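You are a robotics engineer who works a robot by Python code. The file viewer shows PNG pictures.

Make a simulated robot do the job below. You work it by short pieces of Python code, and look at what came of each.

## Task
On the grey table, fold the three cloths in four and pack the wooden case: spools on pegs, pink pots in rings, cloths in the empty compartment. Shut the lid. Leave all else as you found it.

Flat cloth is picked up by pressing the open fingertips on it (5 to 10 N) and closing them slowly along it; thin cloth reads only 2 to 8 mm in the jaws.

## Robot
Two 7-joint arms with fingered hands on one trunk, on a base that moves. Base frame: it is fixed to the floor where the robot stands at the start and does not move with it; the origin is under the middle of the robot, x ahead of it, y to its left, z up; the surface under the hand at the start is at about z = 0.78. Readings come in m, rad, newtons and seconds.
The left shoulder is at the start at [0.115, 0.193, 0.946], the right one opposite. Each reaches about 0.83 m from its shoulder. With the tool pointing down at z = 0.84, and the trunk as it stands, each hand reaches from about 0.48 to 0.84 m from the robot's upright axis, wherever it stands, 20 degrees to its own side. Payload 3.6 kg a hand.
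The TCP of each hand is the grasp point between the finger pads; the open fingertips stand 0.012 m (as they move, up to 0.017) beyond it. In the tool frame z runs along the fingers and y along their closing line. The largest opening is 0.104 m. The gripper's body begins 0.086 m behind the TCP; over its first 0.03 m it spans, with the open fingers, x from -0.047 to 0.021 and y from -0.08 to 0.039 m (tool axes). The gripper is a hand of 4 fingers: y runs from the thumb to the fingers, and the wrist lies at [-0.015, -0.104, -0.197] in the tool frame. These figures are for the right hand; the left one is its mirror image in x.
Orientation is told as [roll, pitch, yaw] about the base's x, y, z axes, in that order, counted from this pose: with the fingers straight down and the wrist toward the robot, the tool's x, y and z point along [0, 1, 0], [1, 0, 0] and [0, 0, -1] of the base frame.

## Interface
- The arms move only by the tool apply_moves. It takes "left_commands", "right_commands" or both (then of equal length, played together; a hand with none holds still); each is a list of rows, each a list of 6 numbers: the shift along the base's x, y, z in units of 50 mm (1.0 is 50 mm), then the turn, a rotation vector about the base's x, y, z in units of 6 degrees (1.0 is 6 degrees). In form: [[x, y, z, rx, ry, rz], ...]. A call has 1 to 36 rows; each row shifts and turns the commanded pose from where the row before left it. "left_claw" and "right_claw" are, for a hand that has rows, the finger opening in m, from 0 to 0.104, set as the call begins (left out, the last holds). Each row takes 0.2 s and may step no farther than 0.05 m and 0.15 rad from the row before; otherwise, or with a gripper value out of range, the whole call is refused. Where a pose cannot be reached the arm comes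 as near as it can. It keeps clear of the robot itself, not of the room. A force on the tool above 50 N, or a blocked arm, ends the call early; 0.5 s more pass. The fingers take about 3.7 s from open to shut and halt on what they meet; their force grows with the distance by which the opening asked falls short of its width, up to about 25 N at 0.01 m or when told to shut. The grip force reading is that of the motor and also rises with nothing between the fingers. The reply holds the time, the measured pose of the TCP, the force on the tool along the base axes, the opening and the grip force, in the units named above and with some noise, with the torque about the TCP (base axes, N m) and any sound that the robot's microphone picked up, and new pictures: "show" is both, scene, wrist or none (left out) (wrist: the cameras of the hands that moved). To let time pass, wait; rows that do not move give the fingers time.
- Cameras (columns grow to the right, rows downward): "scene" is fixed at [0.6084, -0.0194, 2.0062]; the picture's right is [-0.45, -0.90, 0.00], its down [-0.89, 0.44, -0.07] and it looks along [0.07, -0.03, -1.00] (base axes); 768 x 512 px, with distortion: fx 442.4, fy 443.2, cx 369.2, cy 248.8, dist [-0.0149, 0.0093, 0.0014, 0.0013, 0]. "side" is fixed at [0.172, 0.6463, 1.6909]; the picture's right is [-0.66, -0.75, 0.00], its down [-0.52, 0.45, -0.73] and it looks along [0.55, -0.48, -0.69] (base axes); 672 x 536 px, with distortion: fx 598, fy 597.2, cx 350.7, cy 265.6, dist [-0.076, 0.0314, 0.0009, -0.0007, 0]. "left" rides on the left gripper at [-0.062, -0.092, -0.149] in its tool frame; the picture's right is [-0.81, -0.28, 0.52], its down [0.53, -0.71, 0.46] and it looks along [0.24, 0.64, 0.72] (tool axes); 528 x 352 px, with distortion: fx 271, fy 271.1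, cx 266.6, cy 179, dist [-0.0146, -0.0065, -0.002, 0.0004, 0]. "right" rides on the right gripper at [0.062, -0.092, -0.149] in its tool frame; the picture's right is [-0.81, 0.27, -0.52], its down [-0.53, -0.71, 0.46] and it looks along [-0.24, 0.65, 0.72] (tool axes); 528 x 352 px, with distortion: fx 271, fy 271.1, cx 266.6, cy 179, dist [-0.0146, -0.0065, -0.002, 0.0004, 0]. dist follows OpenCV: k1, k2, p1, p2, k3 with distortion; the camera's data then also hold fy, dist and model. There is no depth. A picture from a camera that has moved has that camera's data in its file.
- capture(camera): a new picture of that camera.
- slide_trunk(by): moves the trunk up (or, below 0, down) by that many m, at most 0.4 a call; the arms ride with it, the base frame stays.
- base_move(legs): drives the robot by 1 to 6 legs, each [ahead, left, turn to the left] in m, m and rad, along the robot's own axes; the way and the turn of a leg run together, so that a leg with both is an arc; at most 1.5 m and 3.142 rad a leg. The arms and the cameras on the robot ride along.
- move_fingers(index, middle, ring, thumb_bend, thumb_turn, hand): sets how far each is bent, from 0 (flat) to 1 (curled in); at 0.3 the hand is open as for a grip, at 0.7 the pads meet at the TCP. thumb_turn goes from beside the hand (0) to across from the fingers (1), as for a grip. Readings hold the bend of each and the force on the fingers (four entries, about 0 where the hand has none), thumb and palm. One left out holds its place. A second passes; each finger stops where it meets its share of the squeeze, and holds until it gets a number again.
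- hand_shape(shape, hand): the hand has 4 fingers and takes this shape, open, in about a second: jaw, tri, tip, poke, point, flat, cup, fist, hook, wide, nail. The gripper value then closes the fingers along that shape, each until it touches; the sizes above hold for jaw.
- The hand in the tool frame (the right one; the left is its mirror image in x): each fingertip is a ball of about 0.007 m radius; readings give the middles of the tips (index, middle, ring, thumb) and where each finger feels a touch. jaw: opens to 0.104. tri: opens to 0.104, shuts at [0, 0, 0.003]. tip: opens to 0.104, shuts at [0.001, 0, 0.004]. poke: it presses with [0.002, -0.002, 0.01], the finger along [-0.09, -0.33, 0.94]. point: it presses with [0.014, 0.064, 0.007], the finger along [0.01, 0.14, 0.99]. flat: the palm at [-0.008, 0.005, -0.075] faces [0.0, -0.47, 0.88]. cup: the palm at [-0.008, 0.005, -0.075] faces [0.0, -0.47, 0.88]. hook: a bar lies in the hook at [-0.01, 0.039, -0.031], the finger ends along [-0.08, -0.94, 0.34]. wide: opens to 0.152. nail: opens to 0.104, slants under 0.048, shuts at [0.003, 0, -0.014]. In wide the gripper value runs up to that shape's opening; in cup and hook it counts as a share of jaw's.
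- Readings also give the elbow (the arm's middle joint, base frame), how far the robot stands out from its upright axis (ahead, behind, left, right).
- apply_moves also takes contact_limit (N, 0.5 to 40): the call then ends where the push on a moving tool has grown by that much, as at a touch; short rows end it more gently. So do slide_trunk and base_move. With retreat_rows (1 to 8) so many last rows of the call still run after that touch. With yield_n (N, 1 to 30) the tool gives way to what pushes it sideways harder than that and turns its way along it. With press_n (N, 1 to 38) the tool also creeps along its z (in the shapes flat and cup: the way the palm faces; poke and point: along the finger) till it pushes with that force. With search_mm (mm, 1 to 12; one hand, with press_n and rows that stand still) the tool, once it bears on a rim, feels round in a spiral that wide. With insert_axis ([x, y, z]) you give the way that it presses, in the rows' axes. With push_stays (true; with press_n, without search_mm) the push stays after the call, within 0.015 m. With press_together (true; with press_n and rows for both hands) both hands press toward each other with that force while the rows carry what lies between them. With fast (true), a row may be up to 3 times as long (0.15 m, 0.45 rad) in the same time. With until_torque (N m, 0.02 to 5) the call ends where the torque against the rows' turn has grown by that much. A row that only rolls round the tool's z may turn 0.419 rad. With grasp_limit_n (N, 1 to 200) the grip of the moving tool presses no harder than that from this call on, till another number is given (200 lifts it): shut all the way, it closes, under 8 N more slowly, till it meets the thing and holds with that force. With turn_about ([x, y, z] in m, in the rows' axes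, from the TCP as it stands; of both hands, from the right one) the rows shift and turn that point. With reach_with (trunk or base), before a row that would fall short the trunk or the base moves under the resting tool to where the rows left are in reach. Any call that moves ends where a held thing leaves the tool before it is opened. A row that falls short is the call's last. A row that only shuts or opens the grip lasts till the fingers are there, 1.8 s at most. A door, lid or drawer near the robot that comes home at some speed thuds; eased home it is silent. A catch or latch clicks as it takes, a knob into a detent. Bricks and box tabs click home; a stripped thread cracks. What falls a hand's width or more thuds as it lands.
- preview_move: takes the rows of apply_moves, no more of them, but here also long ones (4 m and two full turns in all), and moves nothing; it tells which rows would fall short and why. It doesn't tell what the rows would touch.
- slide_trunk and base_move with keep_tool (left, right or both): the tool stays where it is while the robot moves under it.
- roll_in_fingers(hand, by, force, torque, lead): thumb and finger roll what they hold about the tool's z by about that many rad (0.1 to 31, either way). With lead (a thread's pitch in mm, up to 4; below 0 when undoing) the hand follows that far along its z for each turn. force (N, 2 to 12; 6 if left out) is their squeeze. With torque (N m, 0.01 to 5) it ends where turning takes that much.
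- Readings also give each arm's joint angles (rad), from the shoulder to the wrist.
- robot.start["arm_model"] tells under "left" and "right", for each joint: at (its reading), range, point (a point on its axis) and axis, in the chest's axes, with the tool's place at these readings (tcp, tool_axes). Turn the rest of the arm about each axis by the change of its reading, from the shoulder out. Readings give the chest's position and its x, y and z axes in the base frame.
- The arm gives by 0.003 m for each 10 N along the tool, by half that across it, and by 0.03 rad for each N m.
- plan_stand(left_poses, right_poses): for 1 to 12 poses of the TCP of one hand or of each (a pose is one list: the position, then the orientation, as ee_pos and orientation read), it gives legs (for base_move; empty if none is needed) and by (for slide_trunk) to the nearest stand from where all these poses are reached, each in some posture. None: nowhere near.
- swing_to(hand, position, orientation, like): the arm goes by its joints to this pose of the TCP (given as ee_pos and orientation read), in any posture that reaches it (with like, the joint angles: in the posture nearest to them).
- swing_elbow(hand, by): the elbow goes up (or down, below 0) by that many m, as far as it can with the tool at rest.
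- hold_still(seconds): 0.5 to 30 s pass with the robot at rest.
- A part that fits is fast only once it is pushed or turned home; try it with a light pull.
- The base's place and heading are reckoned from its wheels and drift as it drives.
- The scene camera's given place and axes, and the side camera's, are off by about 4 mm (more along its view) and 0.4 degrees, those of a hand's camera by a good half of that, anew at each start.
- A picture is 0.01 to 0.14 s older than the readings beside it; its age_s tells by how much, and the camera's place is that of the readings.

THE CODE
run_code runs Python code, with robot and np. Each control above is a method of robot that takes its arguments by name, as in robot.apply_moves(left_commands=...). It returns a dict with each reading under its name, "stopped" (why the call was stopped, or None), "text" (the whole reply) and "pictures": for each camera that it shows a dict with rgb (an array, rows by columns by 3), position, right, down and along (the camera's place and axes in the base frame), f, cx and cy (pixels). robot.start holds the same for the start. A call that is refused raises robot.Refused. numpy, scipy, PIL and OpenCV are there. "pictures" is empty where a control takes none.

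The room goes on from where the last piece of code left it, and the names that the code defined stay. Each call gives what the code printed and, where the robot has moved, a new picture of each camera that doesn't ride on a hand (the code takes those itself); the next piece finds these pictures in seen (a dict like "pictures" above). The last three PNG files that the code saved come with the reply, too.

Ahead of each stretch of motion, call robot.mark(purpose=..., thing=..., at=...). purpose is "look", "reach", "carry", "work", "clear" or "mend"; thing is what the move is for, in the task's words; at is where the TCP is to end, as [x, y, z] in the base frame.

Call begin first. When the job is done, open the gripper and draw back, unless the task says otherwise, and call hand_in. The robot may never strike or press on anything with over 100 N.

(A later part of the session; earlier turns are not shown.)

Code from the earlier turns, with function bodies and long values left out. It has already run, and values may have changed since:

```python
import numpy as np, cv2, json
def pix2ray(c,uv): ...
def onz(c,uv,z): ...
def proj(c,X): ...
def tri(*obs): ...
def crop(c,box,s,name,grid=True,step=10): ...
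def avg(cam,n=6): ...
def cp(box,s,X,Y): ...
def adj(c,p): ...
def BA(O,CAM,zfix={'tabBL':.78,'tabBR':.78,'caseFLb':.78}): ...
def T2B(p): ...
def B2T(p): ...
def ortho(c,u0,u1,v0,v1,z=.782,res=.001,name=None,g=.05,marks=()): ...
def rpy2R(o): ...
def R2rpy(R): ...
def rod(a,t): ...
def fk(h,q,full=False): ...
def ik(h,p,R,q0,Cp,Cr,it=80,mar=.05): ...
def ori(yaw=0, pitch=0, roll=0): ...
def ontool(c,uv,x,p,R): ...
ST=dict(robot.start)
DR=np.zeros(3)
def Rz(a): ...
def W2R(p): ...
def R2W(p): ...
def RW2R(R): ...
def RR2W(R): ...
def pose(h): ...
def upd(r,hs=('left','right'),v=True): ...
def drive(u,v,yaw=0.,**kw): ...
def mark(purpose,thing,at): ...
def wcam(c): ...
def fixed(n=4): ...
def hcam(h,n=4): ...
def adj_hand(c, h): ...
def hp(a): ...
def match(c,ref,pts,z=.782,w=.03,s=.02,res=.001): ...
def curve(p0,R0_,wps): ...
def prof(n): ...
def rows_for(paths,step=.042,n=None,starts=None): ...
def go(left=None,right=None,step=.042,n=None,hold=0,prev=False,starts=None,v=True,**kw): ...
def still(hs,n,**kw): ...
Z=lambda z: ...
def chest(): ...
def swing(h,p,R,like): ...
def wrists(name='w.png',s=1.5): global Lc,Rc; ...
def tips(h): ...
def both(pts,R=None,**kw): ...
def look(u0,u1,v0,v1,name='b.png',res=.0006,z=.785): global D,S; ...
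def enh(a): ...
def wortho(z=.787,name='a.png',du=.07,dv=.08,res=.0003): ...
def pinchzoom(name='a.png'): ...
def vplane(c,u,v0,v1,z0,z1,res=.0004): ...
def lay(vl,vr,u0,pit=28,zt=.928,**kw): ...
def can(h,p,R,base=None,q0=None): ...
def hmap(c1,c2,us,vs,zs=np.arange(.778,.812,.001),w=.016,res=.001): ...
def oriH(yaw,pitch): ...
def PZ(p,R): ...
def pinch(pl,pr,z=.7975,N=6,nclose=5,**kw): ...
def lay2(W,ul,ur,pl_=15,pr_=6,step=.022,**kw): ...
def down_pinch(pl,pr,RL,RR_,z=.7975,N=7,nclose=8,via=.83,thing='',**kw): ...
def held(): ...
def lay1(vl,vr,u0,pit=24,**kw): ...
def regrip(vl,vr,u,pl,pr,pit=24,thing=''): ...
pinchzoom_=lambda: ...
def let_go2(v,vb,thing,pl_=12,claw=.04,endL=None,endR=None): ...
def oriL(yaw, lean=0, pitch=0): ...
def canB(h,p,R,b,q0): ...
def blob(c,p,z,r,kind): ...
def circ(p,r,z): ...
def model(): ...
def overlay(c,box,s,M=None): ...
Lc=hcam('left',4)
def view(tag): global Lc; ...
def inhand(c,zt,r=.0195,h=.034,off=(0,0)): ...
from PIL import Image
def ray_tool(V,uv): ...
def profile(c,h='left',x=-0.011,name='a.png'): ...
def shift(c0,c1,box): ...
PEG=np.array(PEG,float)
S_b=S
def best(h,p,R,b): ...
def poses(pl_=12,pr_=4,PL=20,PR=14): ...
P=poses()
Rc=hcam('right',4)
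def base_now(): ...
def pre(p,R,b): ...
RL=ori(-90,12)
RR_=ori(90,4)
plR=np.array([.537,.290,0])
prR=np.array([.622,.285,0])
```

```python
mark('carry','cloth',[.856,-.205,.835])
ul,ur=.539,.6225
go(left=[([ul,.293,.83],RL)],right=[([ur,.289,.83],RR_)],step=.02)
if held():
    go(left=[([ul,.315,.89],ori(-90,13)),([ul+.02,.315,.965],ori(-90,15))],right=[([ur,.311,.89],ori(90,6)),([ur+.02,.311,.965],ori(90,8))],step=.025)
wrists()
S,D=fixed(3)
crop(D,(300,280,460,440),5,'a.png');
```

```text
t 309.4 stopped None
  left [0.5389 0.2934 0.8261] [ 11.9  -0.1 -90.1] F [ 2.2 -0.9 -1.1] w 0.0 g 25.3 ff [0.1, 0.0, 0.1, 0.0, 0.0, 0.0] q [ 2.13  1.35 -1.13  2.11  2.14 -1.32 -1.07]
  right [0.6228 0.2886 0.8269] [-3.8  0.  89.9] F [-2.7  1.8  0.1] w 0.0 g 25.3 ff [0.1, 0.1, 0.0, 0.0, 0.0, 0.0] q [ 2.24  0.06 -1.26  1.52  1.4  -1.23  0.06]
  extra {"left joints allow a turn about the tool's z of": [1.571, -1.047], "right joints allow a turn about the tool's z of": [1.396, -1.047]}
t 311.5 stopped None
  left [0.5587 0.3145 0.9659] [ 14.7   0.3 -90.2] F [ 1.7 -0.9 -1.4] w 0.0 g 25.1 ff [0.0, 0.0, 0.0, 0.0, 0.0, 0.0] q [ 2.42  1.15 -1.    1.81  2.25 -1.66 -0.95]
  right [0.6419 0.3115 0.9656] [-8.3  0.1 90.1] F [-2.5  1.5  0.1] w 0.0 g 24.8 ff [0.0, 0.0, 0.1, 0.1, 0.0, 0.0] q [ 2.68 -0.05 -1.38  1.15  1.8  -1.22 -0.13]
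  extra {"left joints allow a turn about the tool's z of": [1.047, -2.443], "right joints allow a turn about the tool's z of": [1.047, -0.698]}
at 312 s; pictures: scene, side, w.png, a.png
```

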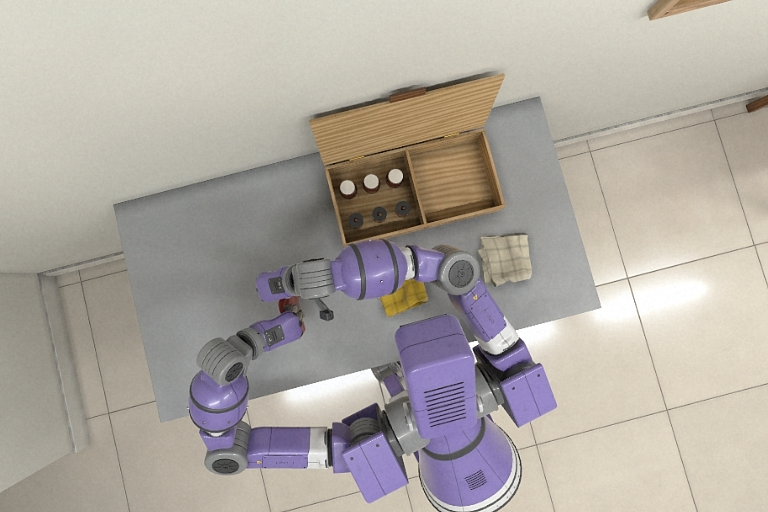

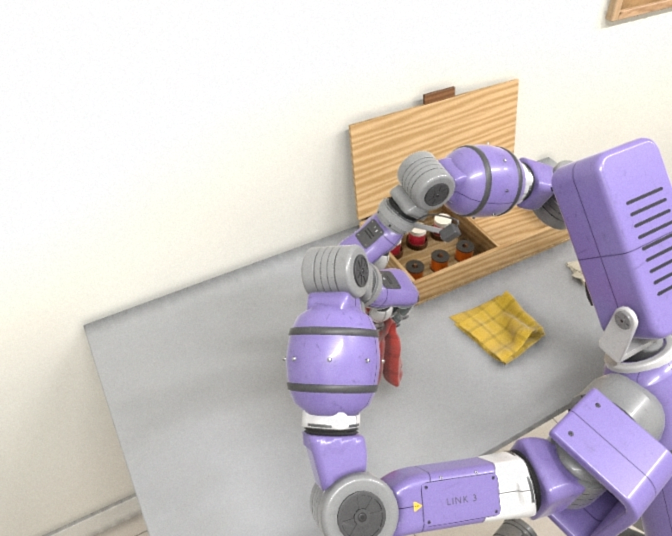

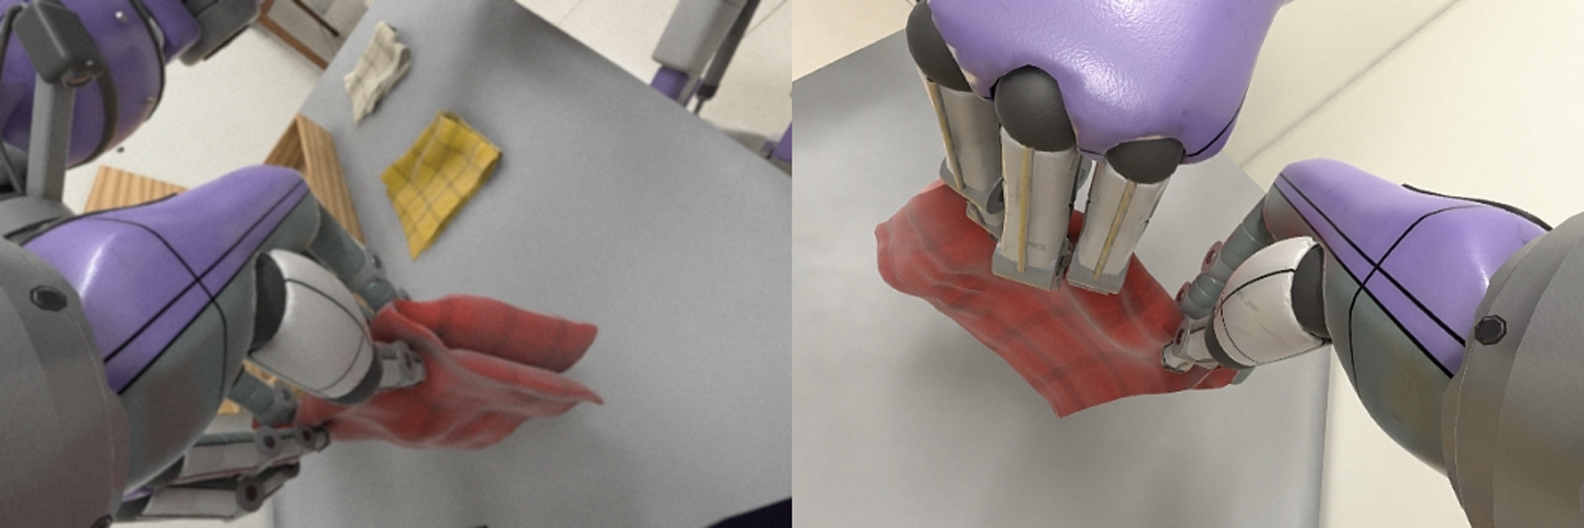

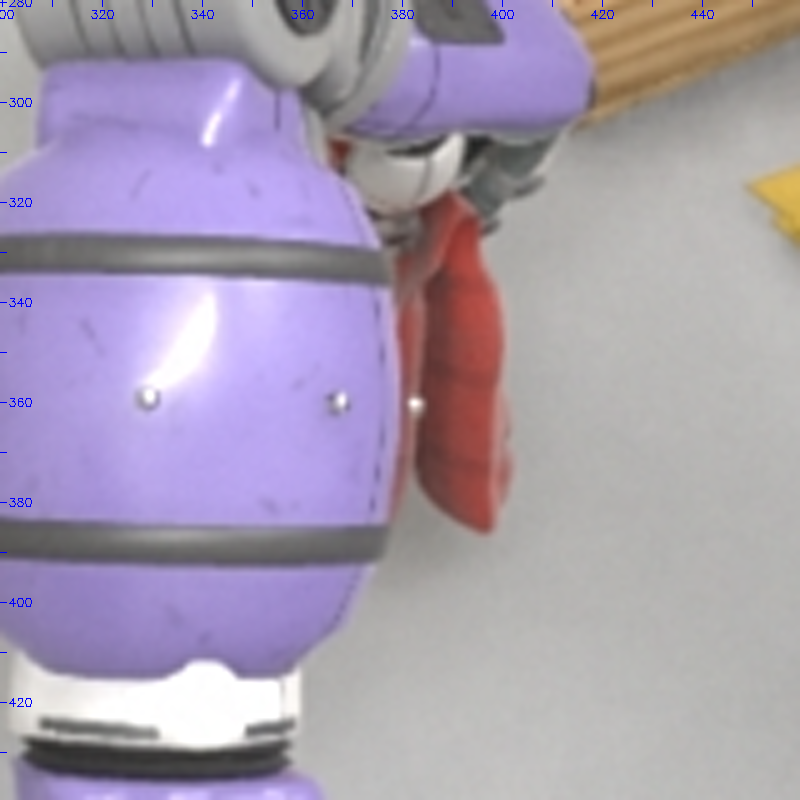

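```python
def tri2(*obs):
    A=np.zeros((3,3));b=np.zeros(3);ds=[]
    for c,uv in obs:
        d=np.ravel(pix2ray(c,np.array(uv,float)));d/=np.linalg.norm(d);M=np.eye(3)-np.outer(d,d);A+=M;b+=M@np.array(c['position']);ds.append((M,np.array(c['position'])))
    X=np.linalg.solve(A,b);return B2T(X).round(4),[round(float(np.linalg.norm(M@(X-o))),4) for M,o in ds]
print(tri2((Lc,(398.7,217.3)),(D,(398,386))))
print(tri2((Lc,(398.7,217.3)),(Rc,(57,155))))
def onv(c,uv,v):
    o=B2T(np.array(c['position']));d=B2T(np.ravel(pix2ray(c,np.array(uv,float))));return (o+d*(v-o[1])/d[1]).round(4)
for v in(.30,.31,.32,.33):print(v,onv(Rc,(179.3,277.3),v),onv(Lc,(402.7,269.3),v),onv(Rc,(62,185),v),onv(Lc,(335,298),v))
crop(Rc,(30,100,330,300),4,'a.png');crop(Lc,(160,170,430,320),4,'b.png');
```

```text
(array([0.5042, 0.3164, 0.8603]), [0.0007, 0.0007])
(array([0.5028, 0.3196, 0.8699]), [0.0004, 0.0004])
0.3 [0.6499 0.3    0.8225] [0.5846 0.3    0.6432] [0.5218 0.3    0.8762] [0.6836 0.3    0.6953]
0.31 [0.6609 0.31   0.788 ] [0.5731 0.31   0.6851] [0.5171 0.31   0.8483] [0.6629 0.31   0.7323]
0.32 [0.6718 0.32   0.7534] [0.5617 0.32   0.727 ] [0.5123 0.32   0.8203] [0.6423 0.32   0.7694]
0.33 [0.6827 0.33   0.7188] [0.5502 0.33   0.7689] [0.5075 0.33   0.7923] [0.6216 0.33   0.8065]
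at 312 s; pictures: a.png, b.png
```

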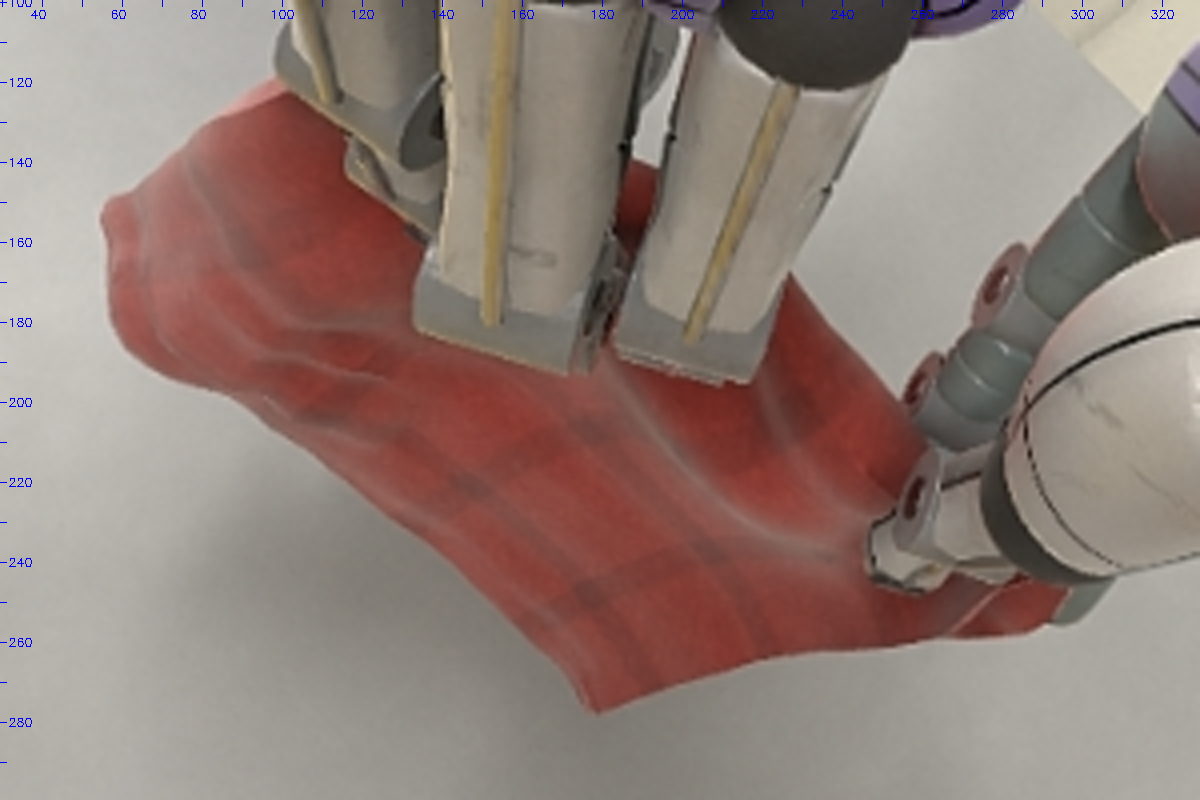

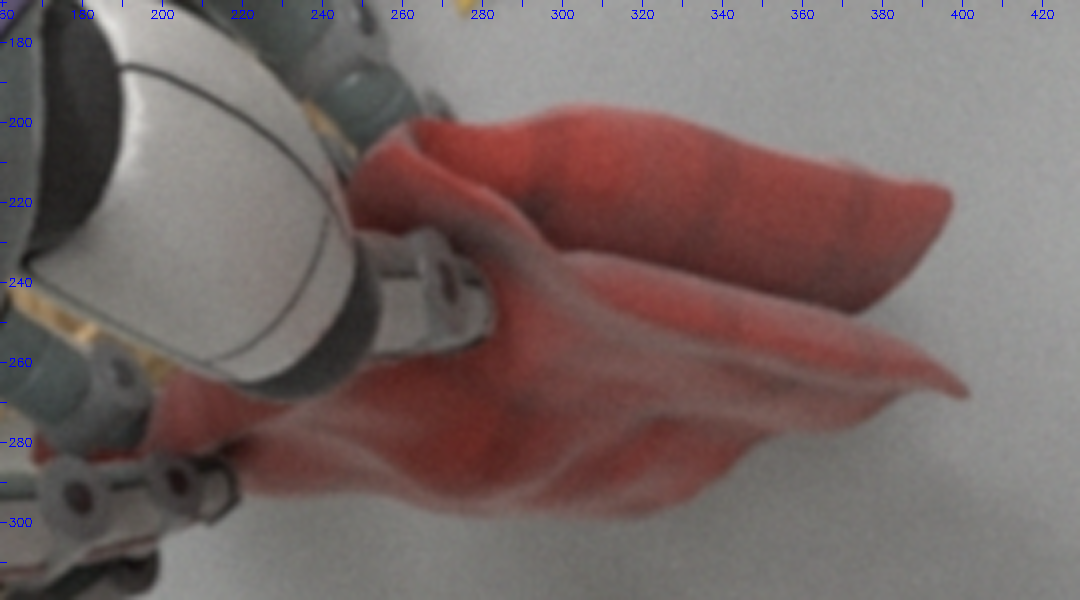

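```python
bP=(0.165,-0.19,12)
drive(*bP)
print(held())
wrists();S,D=fixed(3)
a=ortho(Lc,0.46,0.95,-0.40,0.0,res=.0007,z=.848,g=.05);c=ortho(S_b,0.46,0.95,-0.40,0.0,res=.0007,z=.848,g=.05)
Image.fromarray(np.hstack([a,c])).save('a.png')
def lay3(W,ul,ur,dv=-.003,PL=15,PR=8,**kw):
    return go(left=[([ul+(w[3] if len(w)>3 else 0),w[0],w[1]],ori(-90,PL,w[2])) for w in W],right=[([ur+(w[3] if len(w)>3 else 0),w[0]+dv,w[1]],ori(90,PR,w[2])) for w in W],**kw)
Win=[(0.04,0.995,0,-0.15),(-0.10,0.995,5,-0.02),(-0.12,0.985,8)]
Wlay=[(-.118,.948,10),(-.098,.917,14),(-.108,.903,18),(-.137,.888,24),(-.171,.867,28),(-.205,.838,28)]
lay3(Win+Wlay,.7805,.864,prev=True,step=.03);
```

```text
t 314.8 stopped None
  left [0.5611 0.1183 0.9653] [ 14.7   0.3 -90.1] F [ 2.1 -1.  -1.5] w 0.0 g 25.3 ff [0.0, 0.0, 0.0, 0.0, 0.0, 0.0] q [ 2.42  1.16 -1.    1.81  2.25 -1.66 -0.96]
  right [0.6446 0.1146 0.9644] [-8.3  0.1 90.2] F [-3.1  1.4  0.4] w 0.0 g 25.2 ff [0.1, 0.1, 0.1, 0.0, 0.0, 0.0] q [ 2.68 -0.05 -1.38  1.15  1.8  -1.22 -0.12]
base [ 0.166  -0.1994  0.    ] 11.97
True
20 every row is in reach
left fingertips at the last pose, as now bent (base frame): [[0.704, -0.363, 0.83], [0.723, -0.369, 0.834], [0.736, -0.373, 0.842], [0.714, -0.354, 0.84]]
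right fingertips at the last pose, as now bent (base frame): [[0.788, -0.371, 0.836], [0.803, -0.38, 0.837], [0.818, -0.39, 0.841], [0.79, -0.385, 0.832]]
at 315 s; pictures: scene, side, w.png, a.png
```

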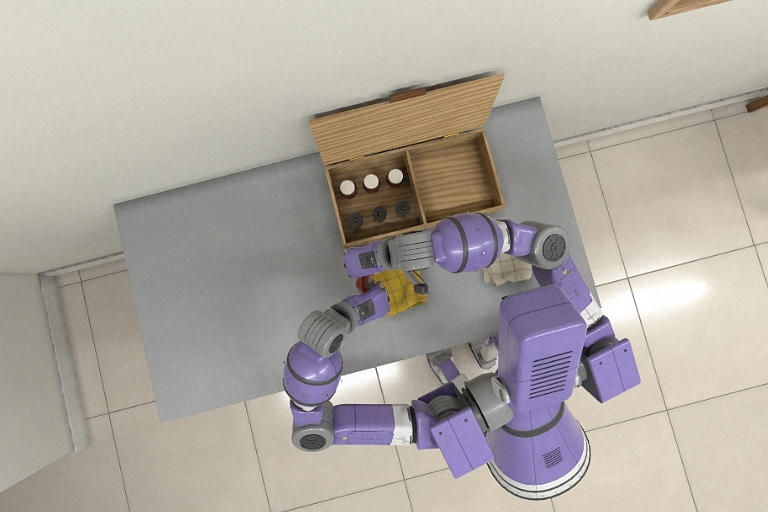

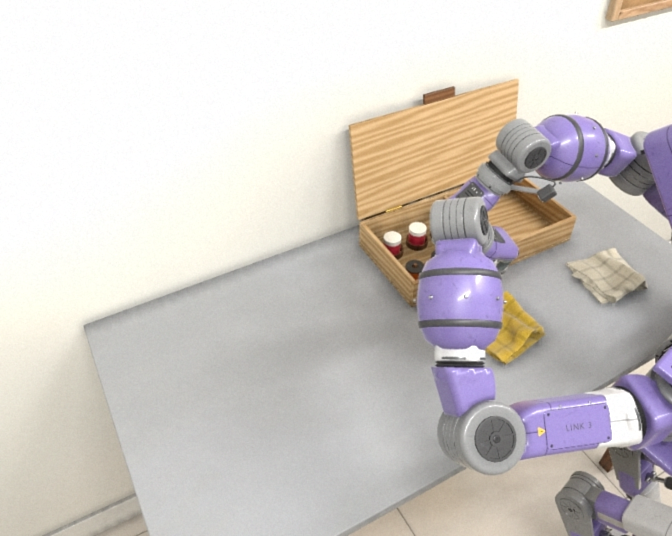

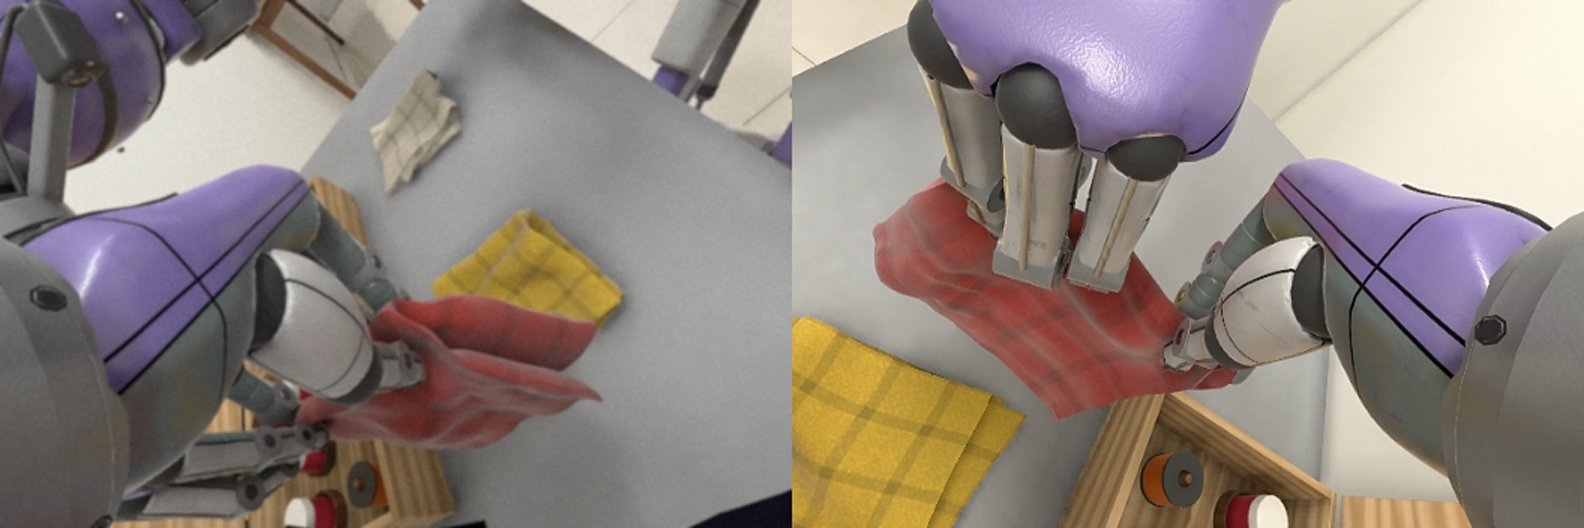

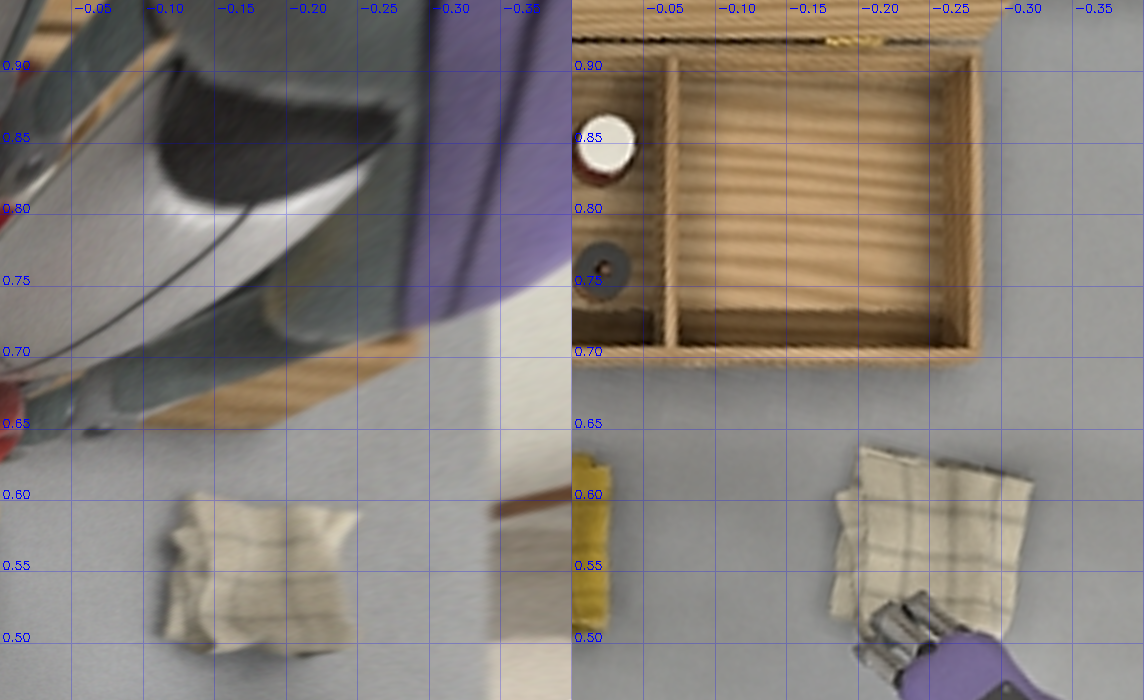

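```python
a=ortho(Lc,0.68,0.92,0.0,0.2,res=.0004,z=.823,g=.02,marks=PEG);b=ortho(Rc,0.68,0.92,0.0,0.2,res=.0004,z=.823,g=.02,marks=PEG);c=ortho(S,0.68,0.92,0.0,0.2,res=.0004,z=.823,g=.02,marks=PEG)
Image.fromarray(np.hstack([a,b,c])).save('a.png');print(PEG)
a=ortho(Rc,0.5,0.68,-0.02,0.16,res=.0004,z=.784,g=.02);c=ortho(S_b,0.5,0.68,-0.02,0.16,res=.0004,z=.784,g=.02)
Image.fromarray(np.hstack([a,c])).save('b.png')
```

```text
[[ 0.76491756  0.1072      0.826     ]
 [ 0.76446502  0.0415      0.826     ]
 [ 0.76381302 -0.0241      0.826     ]]
at 315 s; pictures: a.png, b.png
```

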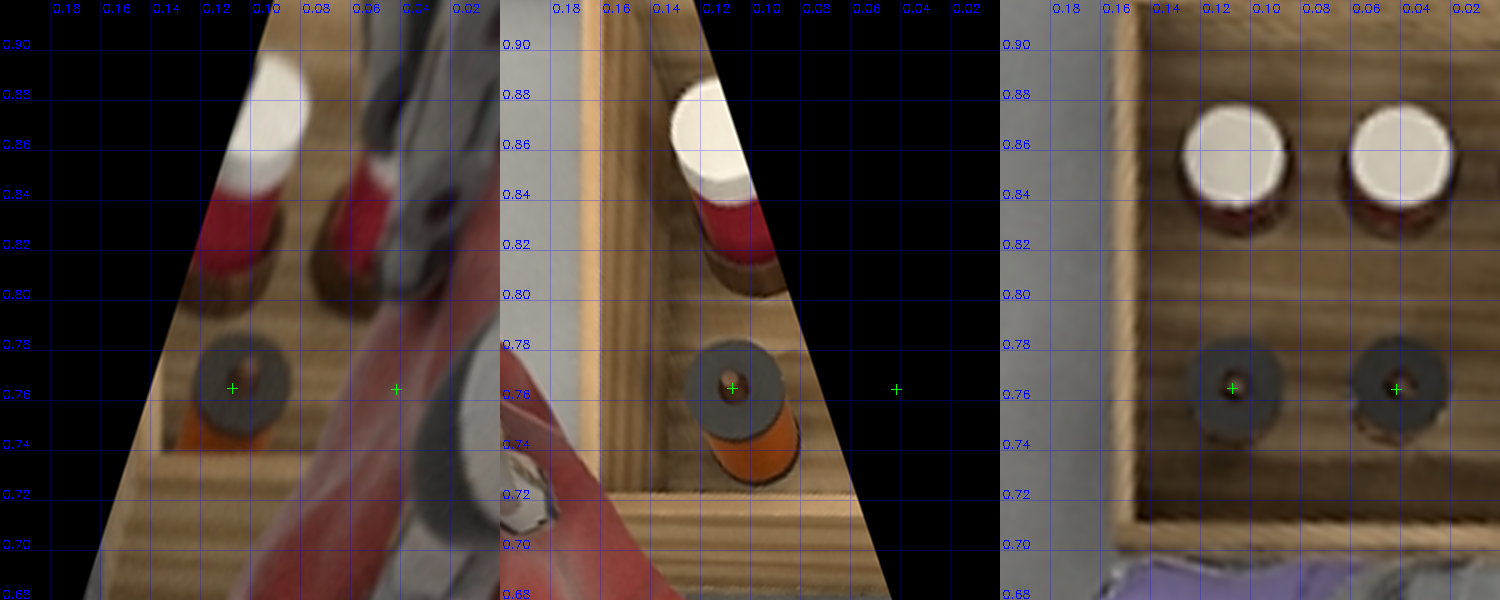

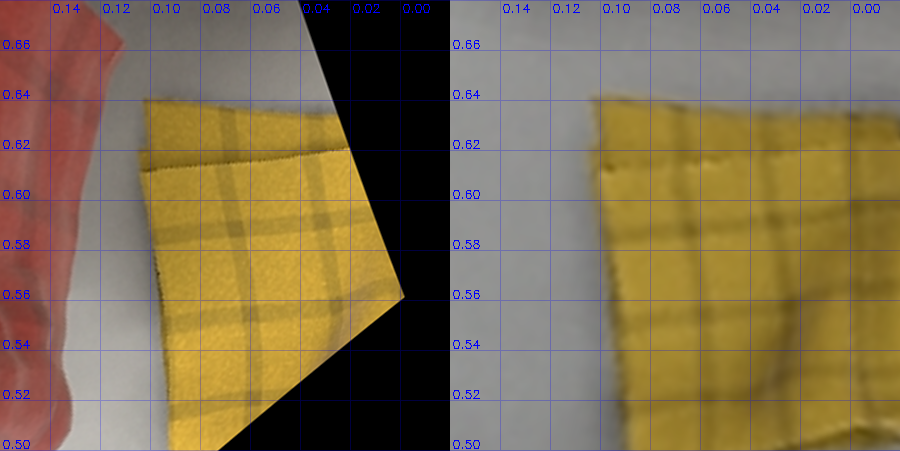

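```python
mark('carry','cloth',[.864,-.208,.838])
lay3(Win,.7805,.864,step=.03)
wrists();S,D=fixed(3)
print(held())
crop(D,(420,130,600,290),5,'a.png');
```

```text
t 318.1 stopped None
  left [ 0.78   -0.1206  0.985 ] [ 14.8   7.8 -89.9] F [ 1.4 -0.7 -1.2] w 0.0 g 22.6 ff [0.1, 0.0, 0.0, 0.0, 0.1, 0.1] q [ 2.62  0.11 -1.25  0.87  1.9  -1.56 -0.98]
  right [ 0.8637 -0.1235  0.9851] [-7.6 -8.1 90.1] F [-2.2  1.4  0.1] w 0.0 g 25.0 ff [0.1, 0.0, 0.0, 0.1, 0.0, 0.0] q [ 2.57  0.27 -1.21  0.58  1.96 -1.49 -0.97]
  extra {"left joints allow a turn about the tool's z of": [0.349, -2.269], "right joints allow a turn about the tool's z of": [1.396, 0.0]}
True
at 320 s; pictures: scene, side, w.png, a.png
```

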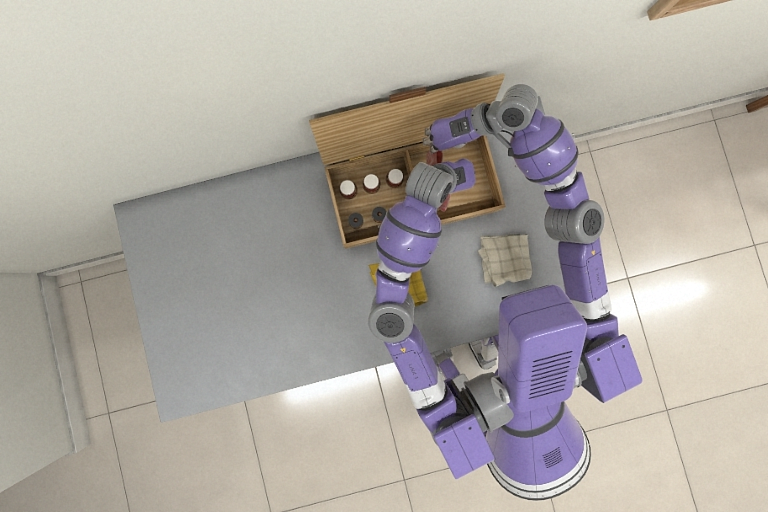

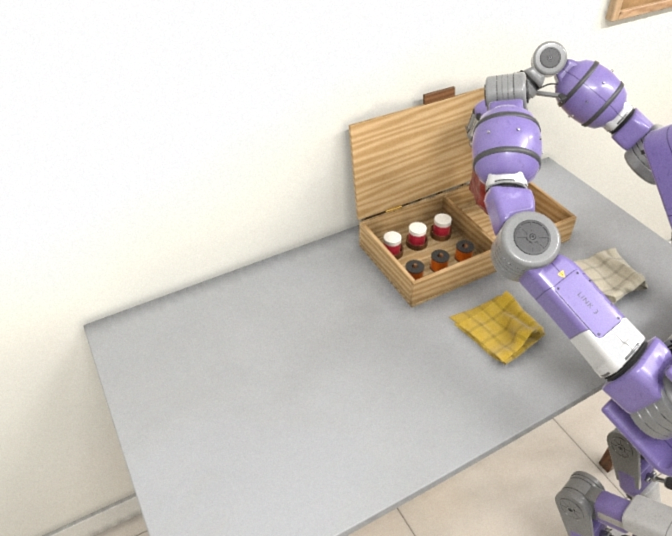

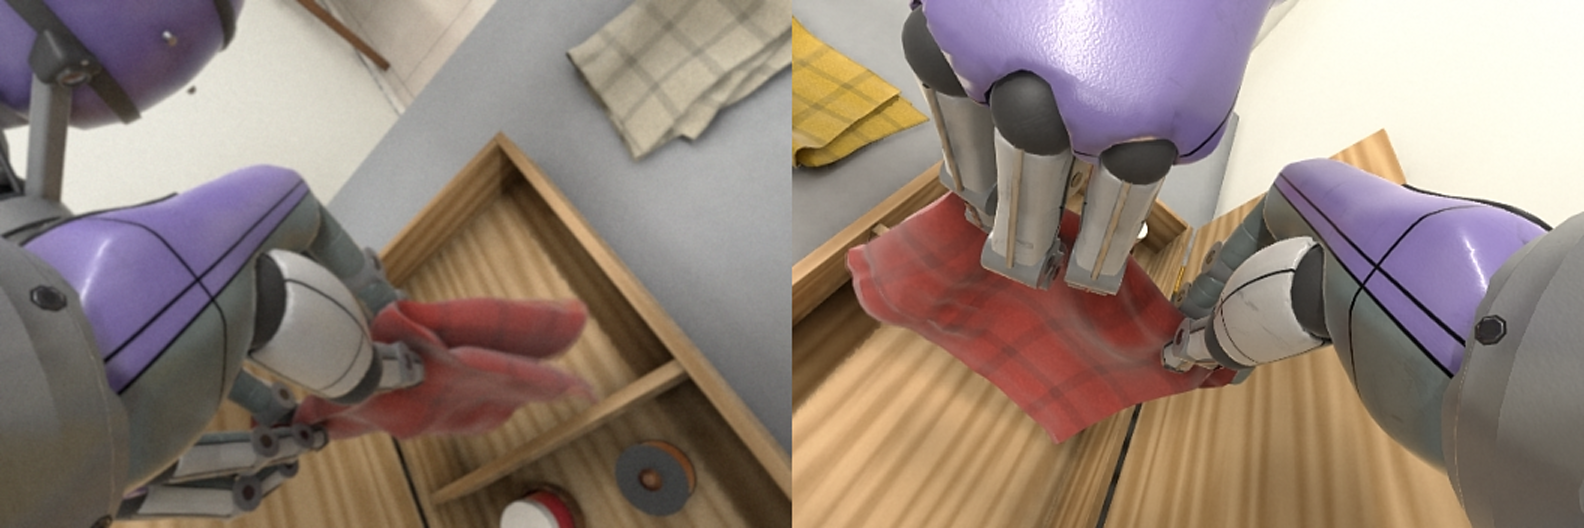

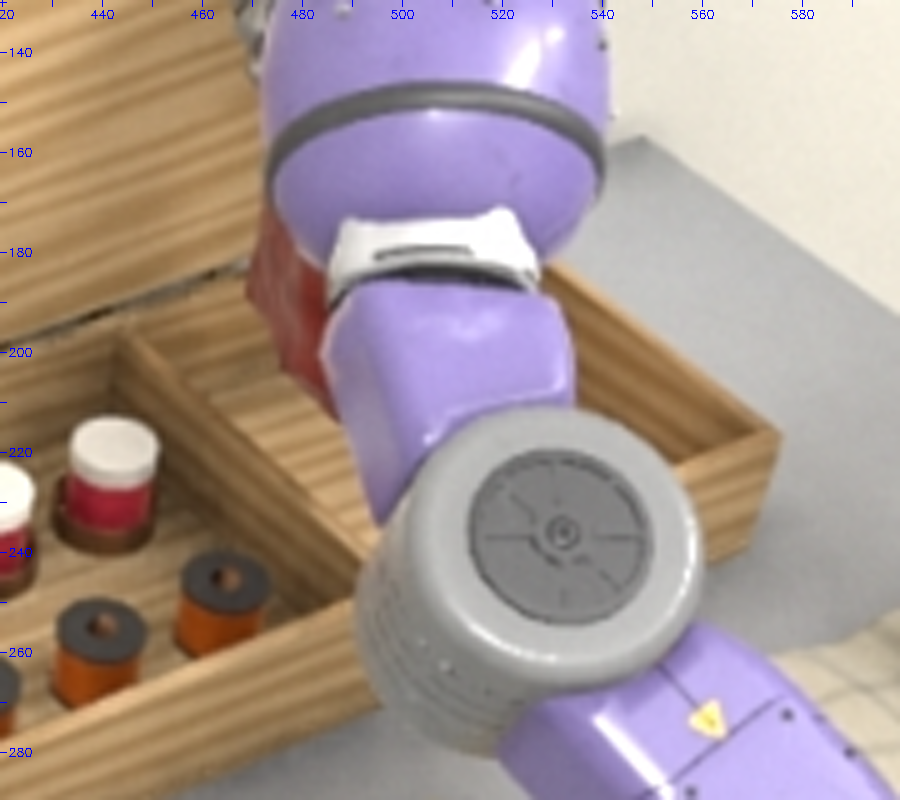

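```python
wrists()
for z in(.86,.875,.89):print(z,B2T(onz(Lc,np.array([[390,203],[399,264]],float),z)).round(3).tolist(),B2T(onz(Rc,np.array([[37,170],[177,295]],float),z)).round(3).tolist(),B2T(onz(D,np.array([469.5,188.]),z)).round(3))
box=[np.array([[.708,-.074,.848],[.909,-.074,.848],[.909,-.277,.848],[.708,-.277,.848],[.708,-.074,.848]])]
Image.fromarray(ortho(Lc,0.66,0.95,-0.32,0.0,res=.0005,z=.848,g=.02)).save('a.png')
```

```text
0.86 [[0.728, -0.126, 0.86], [0.754, -0.078, 0.86]] [[0.714, -0.102, 0.86], [0.87, -0.137, 0.86]] [ 0.891 -0.129  0.86 ]
0.875 [[0.726, -0.122, 0.875], [0.75, -0.076, 0.875]] [[0.718, -0.11, 0.875], [0.864, -0.143, 0.875]] [ 0.875 -0.115  0.875]
0.89 [[0.723, -0.117, 0.89], [0.746, -0.074, 0.89]] [[0.722, -0.118, 0.89], [0.859, -0.149, 0.89]] [ 0.86 -0.1   0.89]
at 320 s; pictures: w.png, a.png
```

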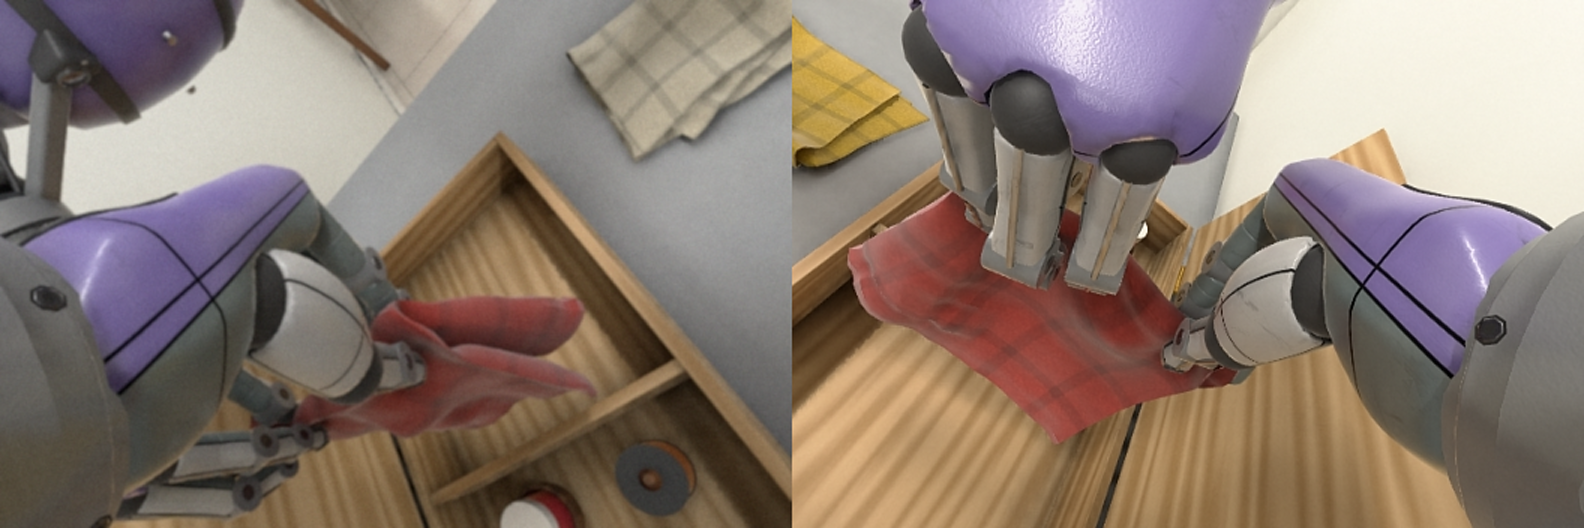

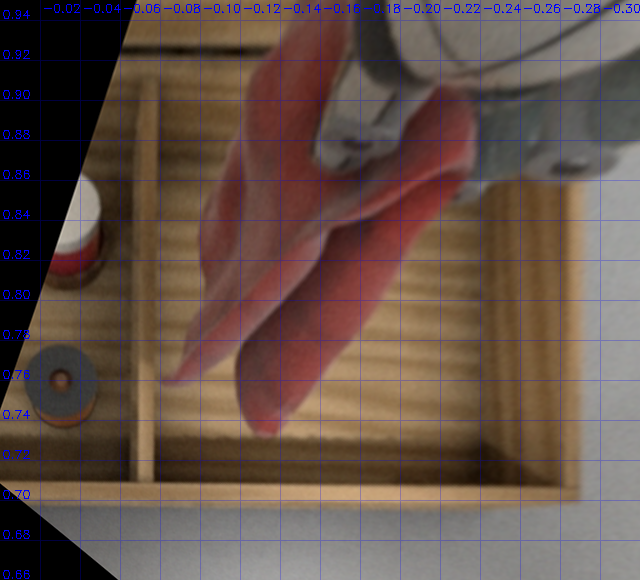

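```python
print(pose('left')[0], pose('right')[0], held())
Wlay=[(-.131,.968,8),(-.124,.946,10),(-.100,.917,14),(-.110,.902,18),(-.138,.887,24),(-.171,.867,28),(-.205,.839,28)]
r=lay3(Wlay,.7825,.866,prev=True,step=.013)
if 'every row' in r['text']:
    mark('carry','cloth',[.866,-.208,.839])
    lay3(Wlay,.7825,.866,step=.013)
    wrists();S,D=fixed(3)
    Image.fromarray(np.hstack([ortho(Lc,0.68,0.93,-0.30,-0.05,res=.0005,z=.795,g=.02),ortho(S,0.68,0.93,-0.30,-0.05,res=.0005,z=.795,g=.02),ortho(D,0.68,0.93,-0.30,-0.05,res=.0005,z=.795,g=.02)])).save('a.png')
```

```text
[ 0.77999831 -0.12056235  0.985     ] [ 0.8637171  -0.12354458  0.9851    ] True
19 every row is in reach
left fingertips at the last pose, as now bent (base frame): [[0.707, -0.362, 0.831], [0.724, -0.368, 0.834], [0.738, -0.373, 0.844], [0.717, -0.353, 0.841]]
right fingertips at the last pose, as now bent (base frame): [[0.79, -0.371, 0.837], [0.806, -0.379, 0.838], [0.82, -0.39, 0.843], [0.792, -0.384, 0.833]]
t 324.6 stopped None
  left [ 0.7832 -0.2054  0.8389] [ 15.3  28.2 -90.1] F [ 0.9 -0.6 -0.7] w 0.0 g 11.0 ff [0.0, 0.0, 0.0, 0.1, 0.0, 0.1] q [ 2.5  -0.18 -1.51  0.88  1.67 -1.46 -0.85]
  right [ 0.8661 -0.2087  0.8394] [ -8.3 -27.8  89.9] F [-2.4  1.2 -0.5] w 0.0 g 24.8 ff [0.0, 0.0, 0.0, 0.1, 0.1, 0.0] q [ 2.04  0.75 -1.02  1.13  2.17 -1.15 -1.17]
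  extra {"left joints allow a turn about the tool's z of": [0.175, -2.094], "right joints allow a turn about the tool's z of": [0.698, -0.698]}
at 325 s; pictures: scene, side, w.png, a.png
```

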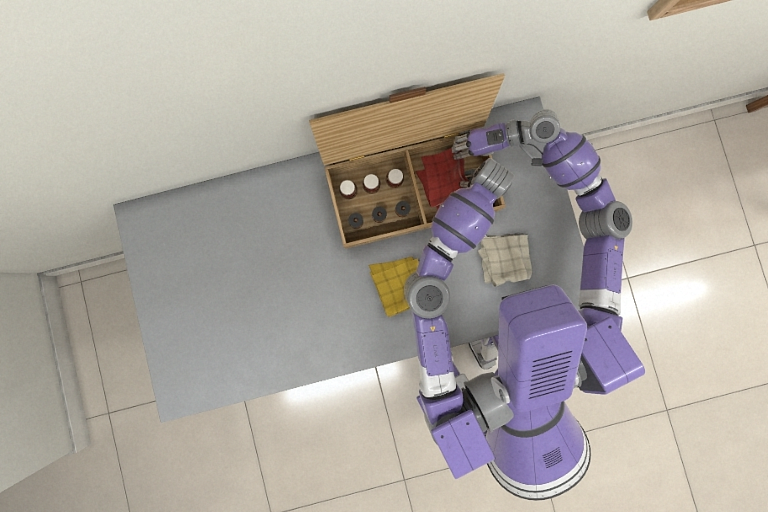

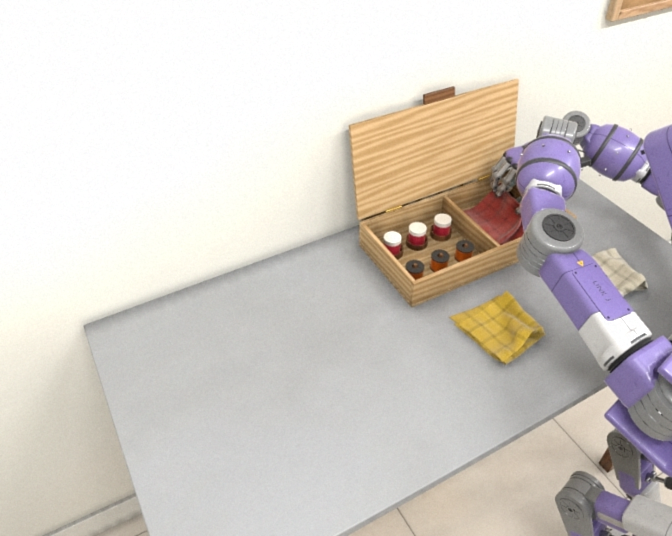

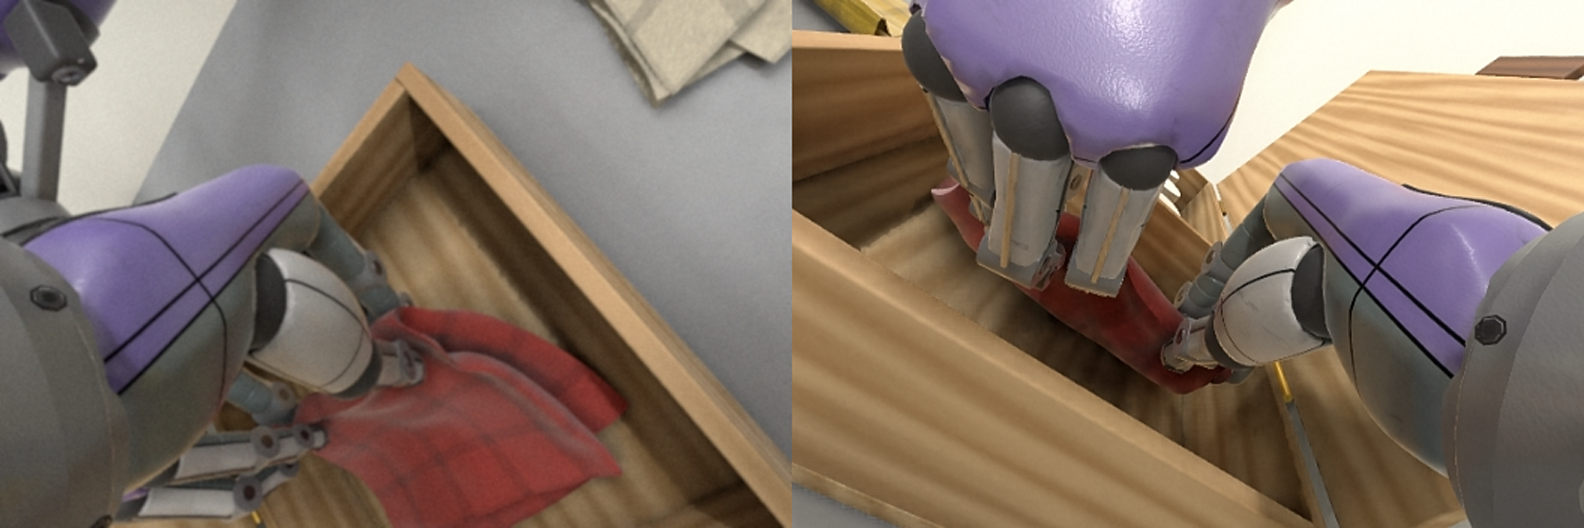

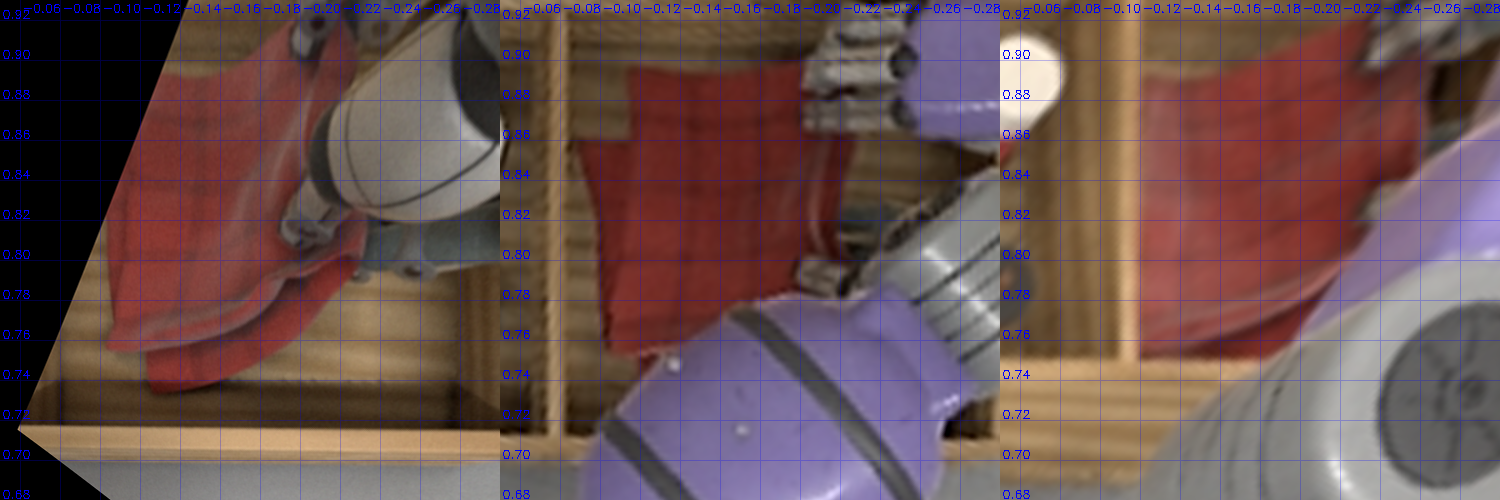

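```python
plY=np.array([.523,-.026,0]);prY=np.array([.6065,-.027,0])
RL=ori(-90,12);RR_=ori(90,4)
def out_and_to(pl,pr,v0,ul=.7825,ur=.866,z0=.835,**kw):
    vm=(v0+pl[1])/2
    return go(left=[([ul,v0-.004,z0+.04],ori(-90,15,25)),([ul-.05,v0+(pl[1]-v0)*.2,.91],ori(-90,14,17)),([pl[0]+.04,pl[1]+(v0-pl[1])*.15,.895],ori(-90,12,3)),(pl+Z(.86),RL)],
              right=[([ur,v0-.007,z0+.04],ori(90,8,25)),([ur-.05,v0-.003+(pl[1]-v0)*.2,.91],ori(90,7,17)),([pr[0]+.04,pr[1]+(v0-pl[1])*.15,.895],ori(90,4,3)),(pr+Z(.86),RR_)],**kw)
r=out_and_to(plY,prY,-.206,prev=True)
if 'every row' in r['text']:
    mark('clear','cloth',[.866,-.21,.90])
    lay3([(-.206,.834,28)],.7825,.866,n=5,left_claw=.032,right_claw=.032)
    wrists('w0.png')
    mark('reach','cloth',prY+Z(.7975))
    out_and_to(plY,prY,-.206)
    wrists();S,D=fixed(3)
    Image.fromarray(np.hstack([ortho(S,0.68,0.93,-0.30,-0.05,res=.0004,z=.795,g=.02),ortho(D,0.68,0.93,-0.30,-0.05,res=.0004,z=.795,g=.02)])).save('a.png')
```

```text
11 every row is in reach
left fingertips at the last pose, as now bent (base frame): [[0.487, -0.137, 0.853], [0.505, -0.14, 0.855], [0.522, -0.141, 0.865], [0.499, -0.125, 0.856]]
right fingertips at the last pose, as now bent (base frame): [[0.573, -0.141, 0.853], [0.589, -0.149, 0.856], [0.604, -0.156, 0.862], [0.575, -0.155, 0.856]]
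t 326.2 stopped None
  left [ 0.7826 -0.2064  0.8345] [ 14.8  28.3 -90.3] F [-0.5 -0.5 -0.1] w 0.0333 g 0.1 ff [0.0, 0.0, 0.0, 0.1, 0.0, 0.0] q [ 2.49 -0.18 -1.51  0.88  1.67 -1.46 -0.85]
  right [ 0.8663 -0.2086  0.834 ] [ -8.4 -28.3  90. ] F [-0.9  0.6 -0.7] w 0.0333 g 0.0 ff [0.0, 0.0, 0.0, 0.0, 0.1, 0.1] q [ 2.04  0.75 -1.04  1.13  2.2  -1.14 -1.2 ]
  extra {"left joints allow a turn about the tool's z of": [0.175, -2.094], "right joints allow a turn about the tool's z of": [0.698, -0.698]}
t 329.0 stopped None
  left [ 0.5225 -0.0255  0.8595] [ 12.2   0.  -89.7] F [-0.4 -0.3 -0.5] w 0.0333 g 0.1 ff [0.0, 0.0, 0.1, 0.1, 0.0, 0.0] q [ 2.31  1.09 -1.16  2.33  2.03 -1.21 -0.55]
  right [ 0.6063 -0.0272  0.8599] [-3.8 -0.1 89.8] F [-0.6  0.6 -0.4] w 0.0331 g 0.2 ff [0.0, 0.1, 0.0, 0.0, 0.1, 0.0] q [ 2.49  0.47 -1.43  1.93  1.67 -1.09  0.14]
  extra {"left joints allow a turn about the tool's z of": [1.571, -0.349], "right joints allow a turn about the tool's z of": [1.222, -2.793]}
at 329 s; pictures: scene, side, w0.png, w.png, a.png
```

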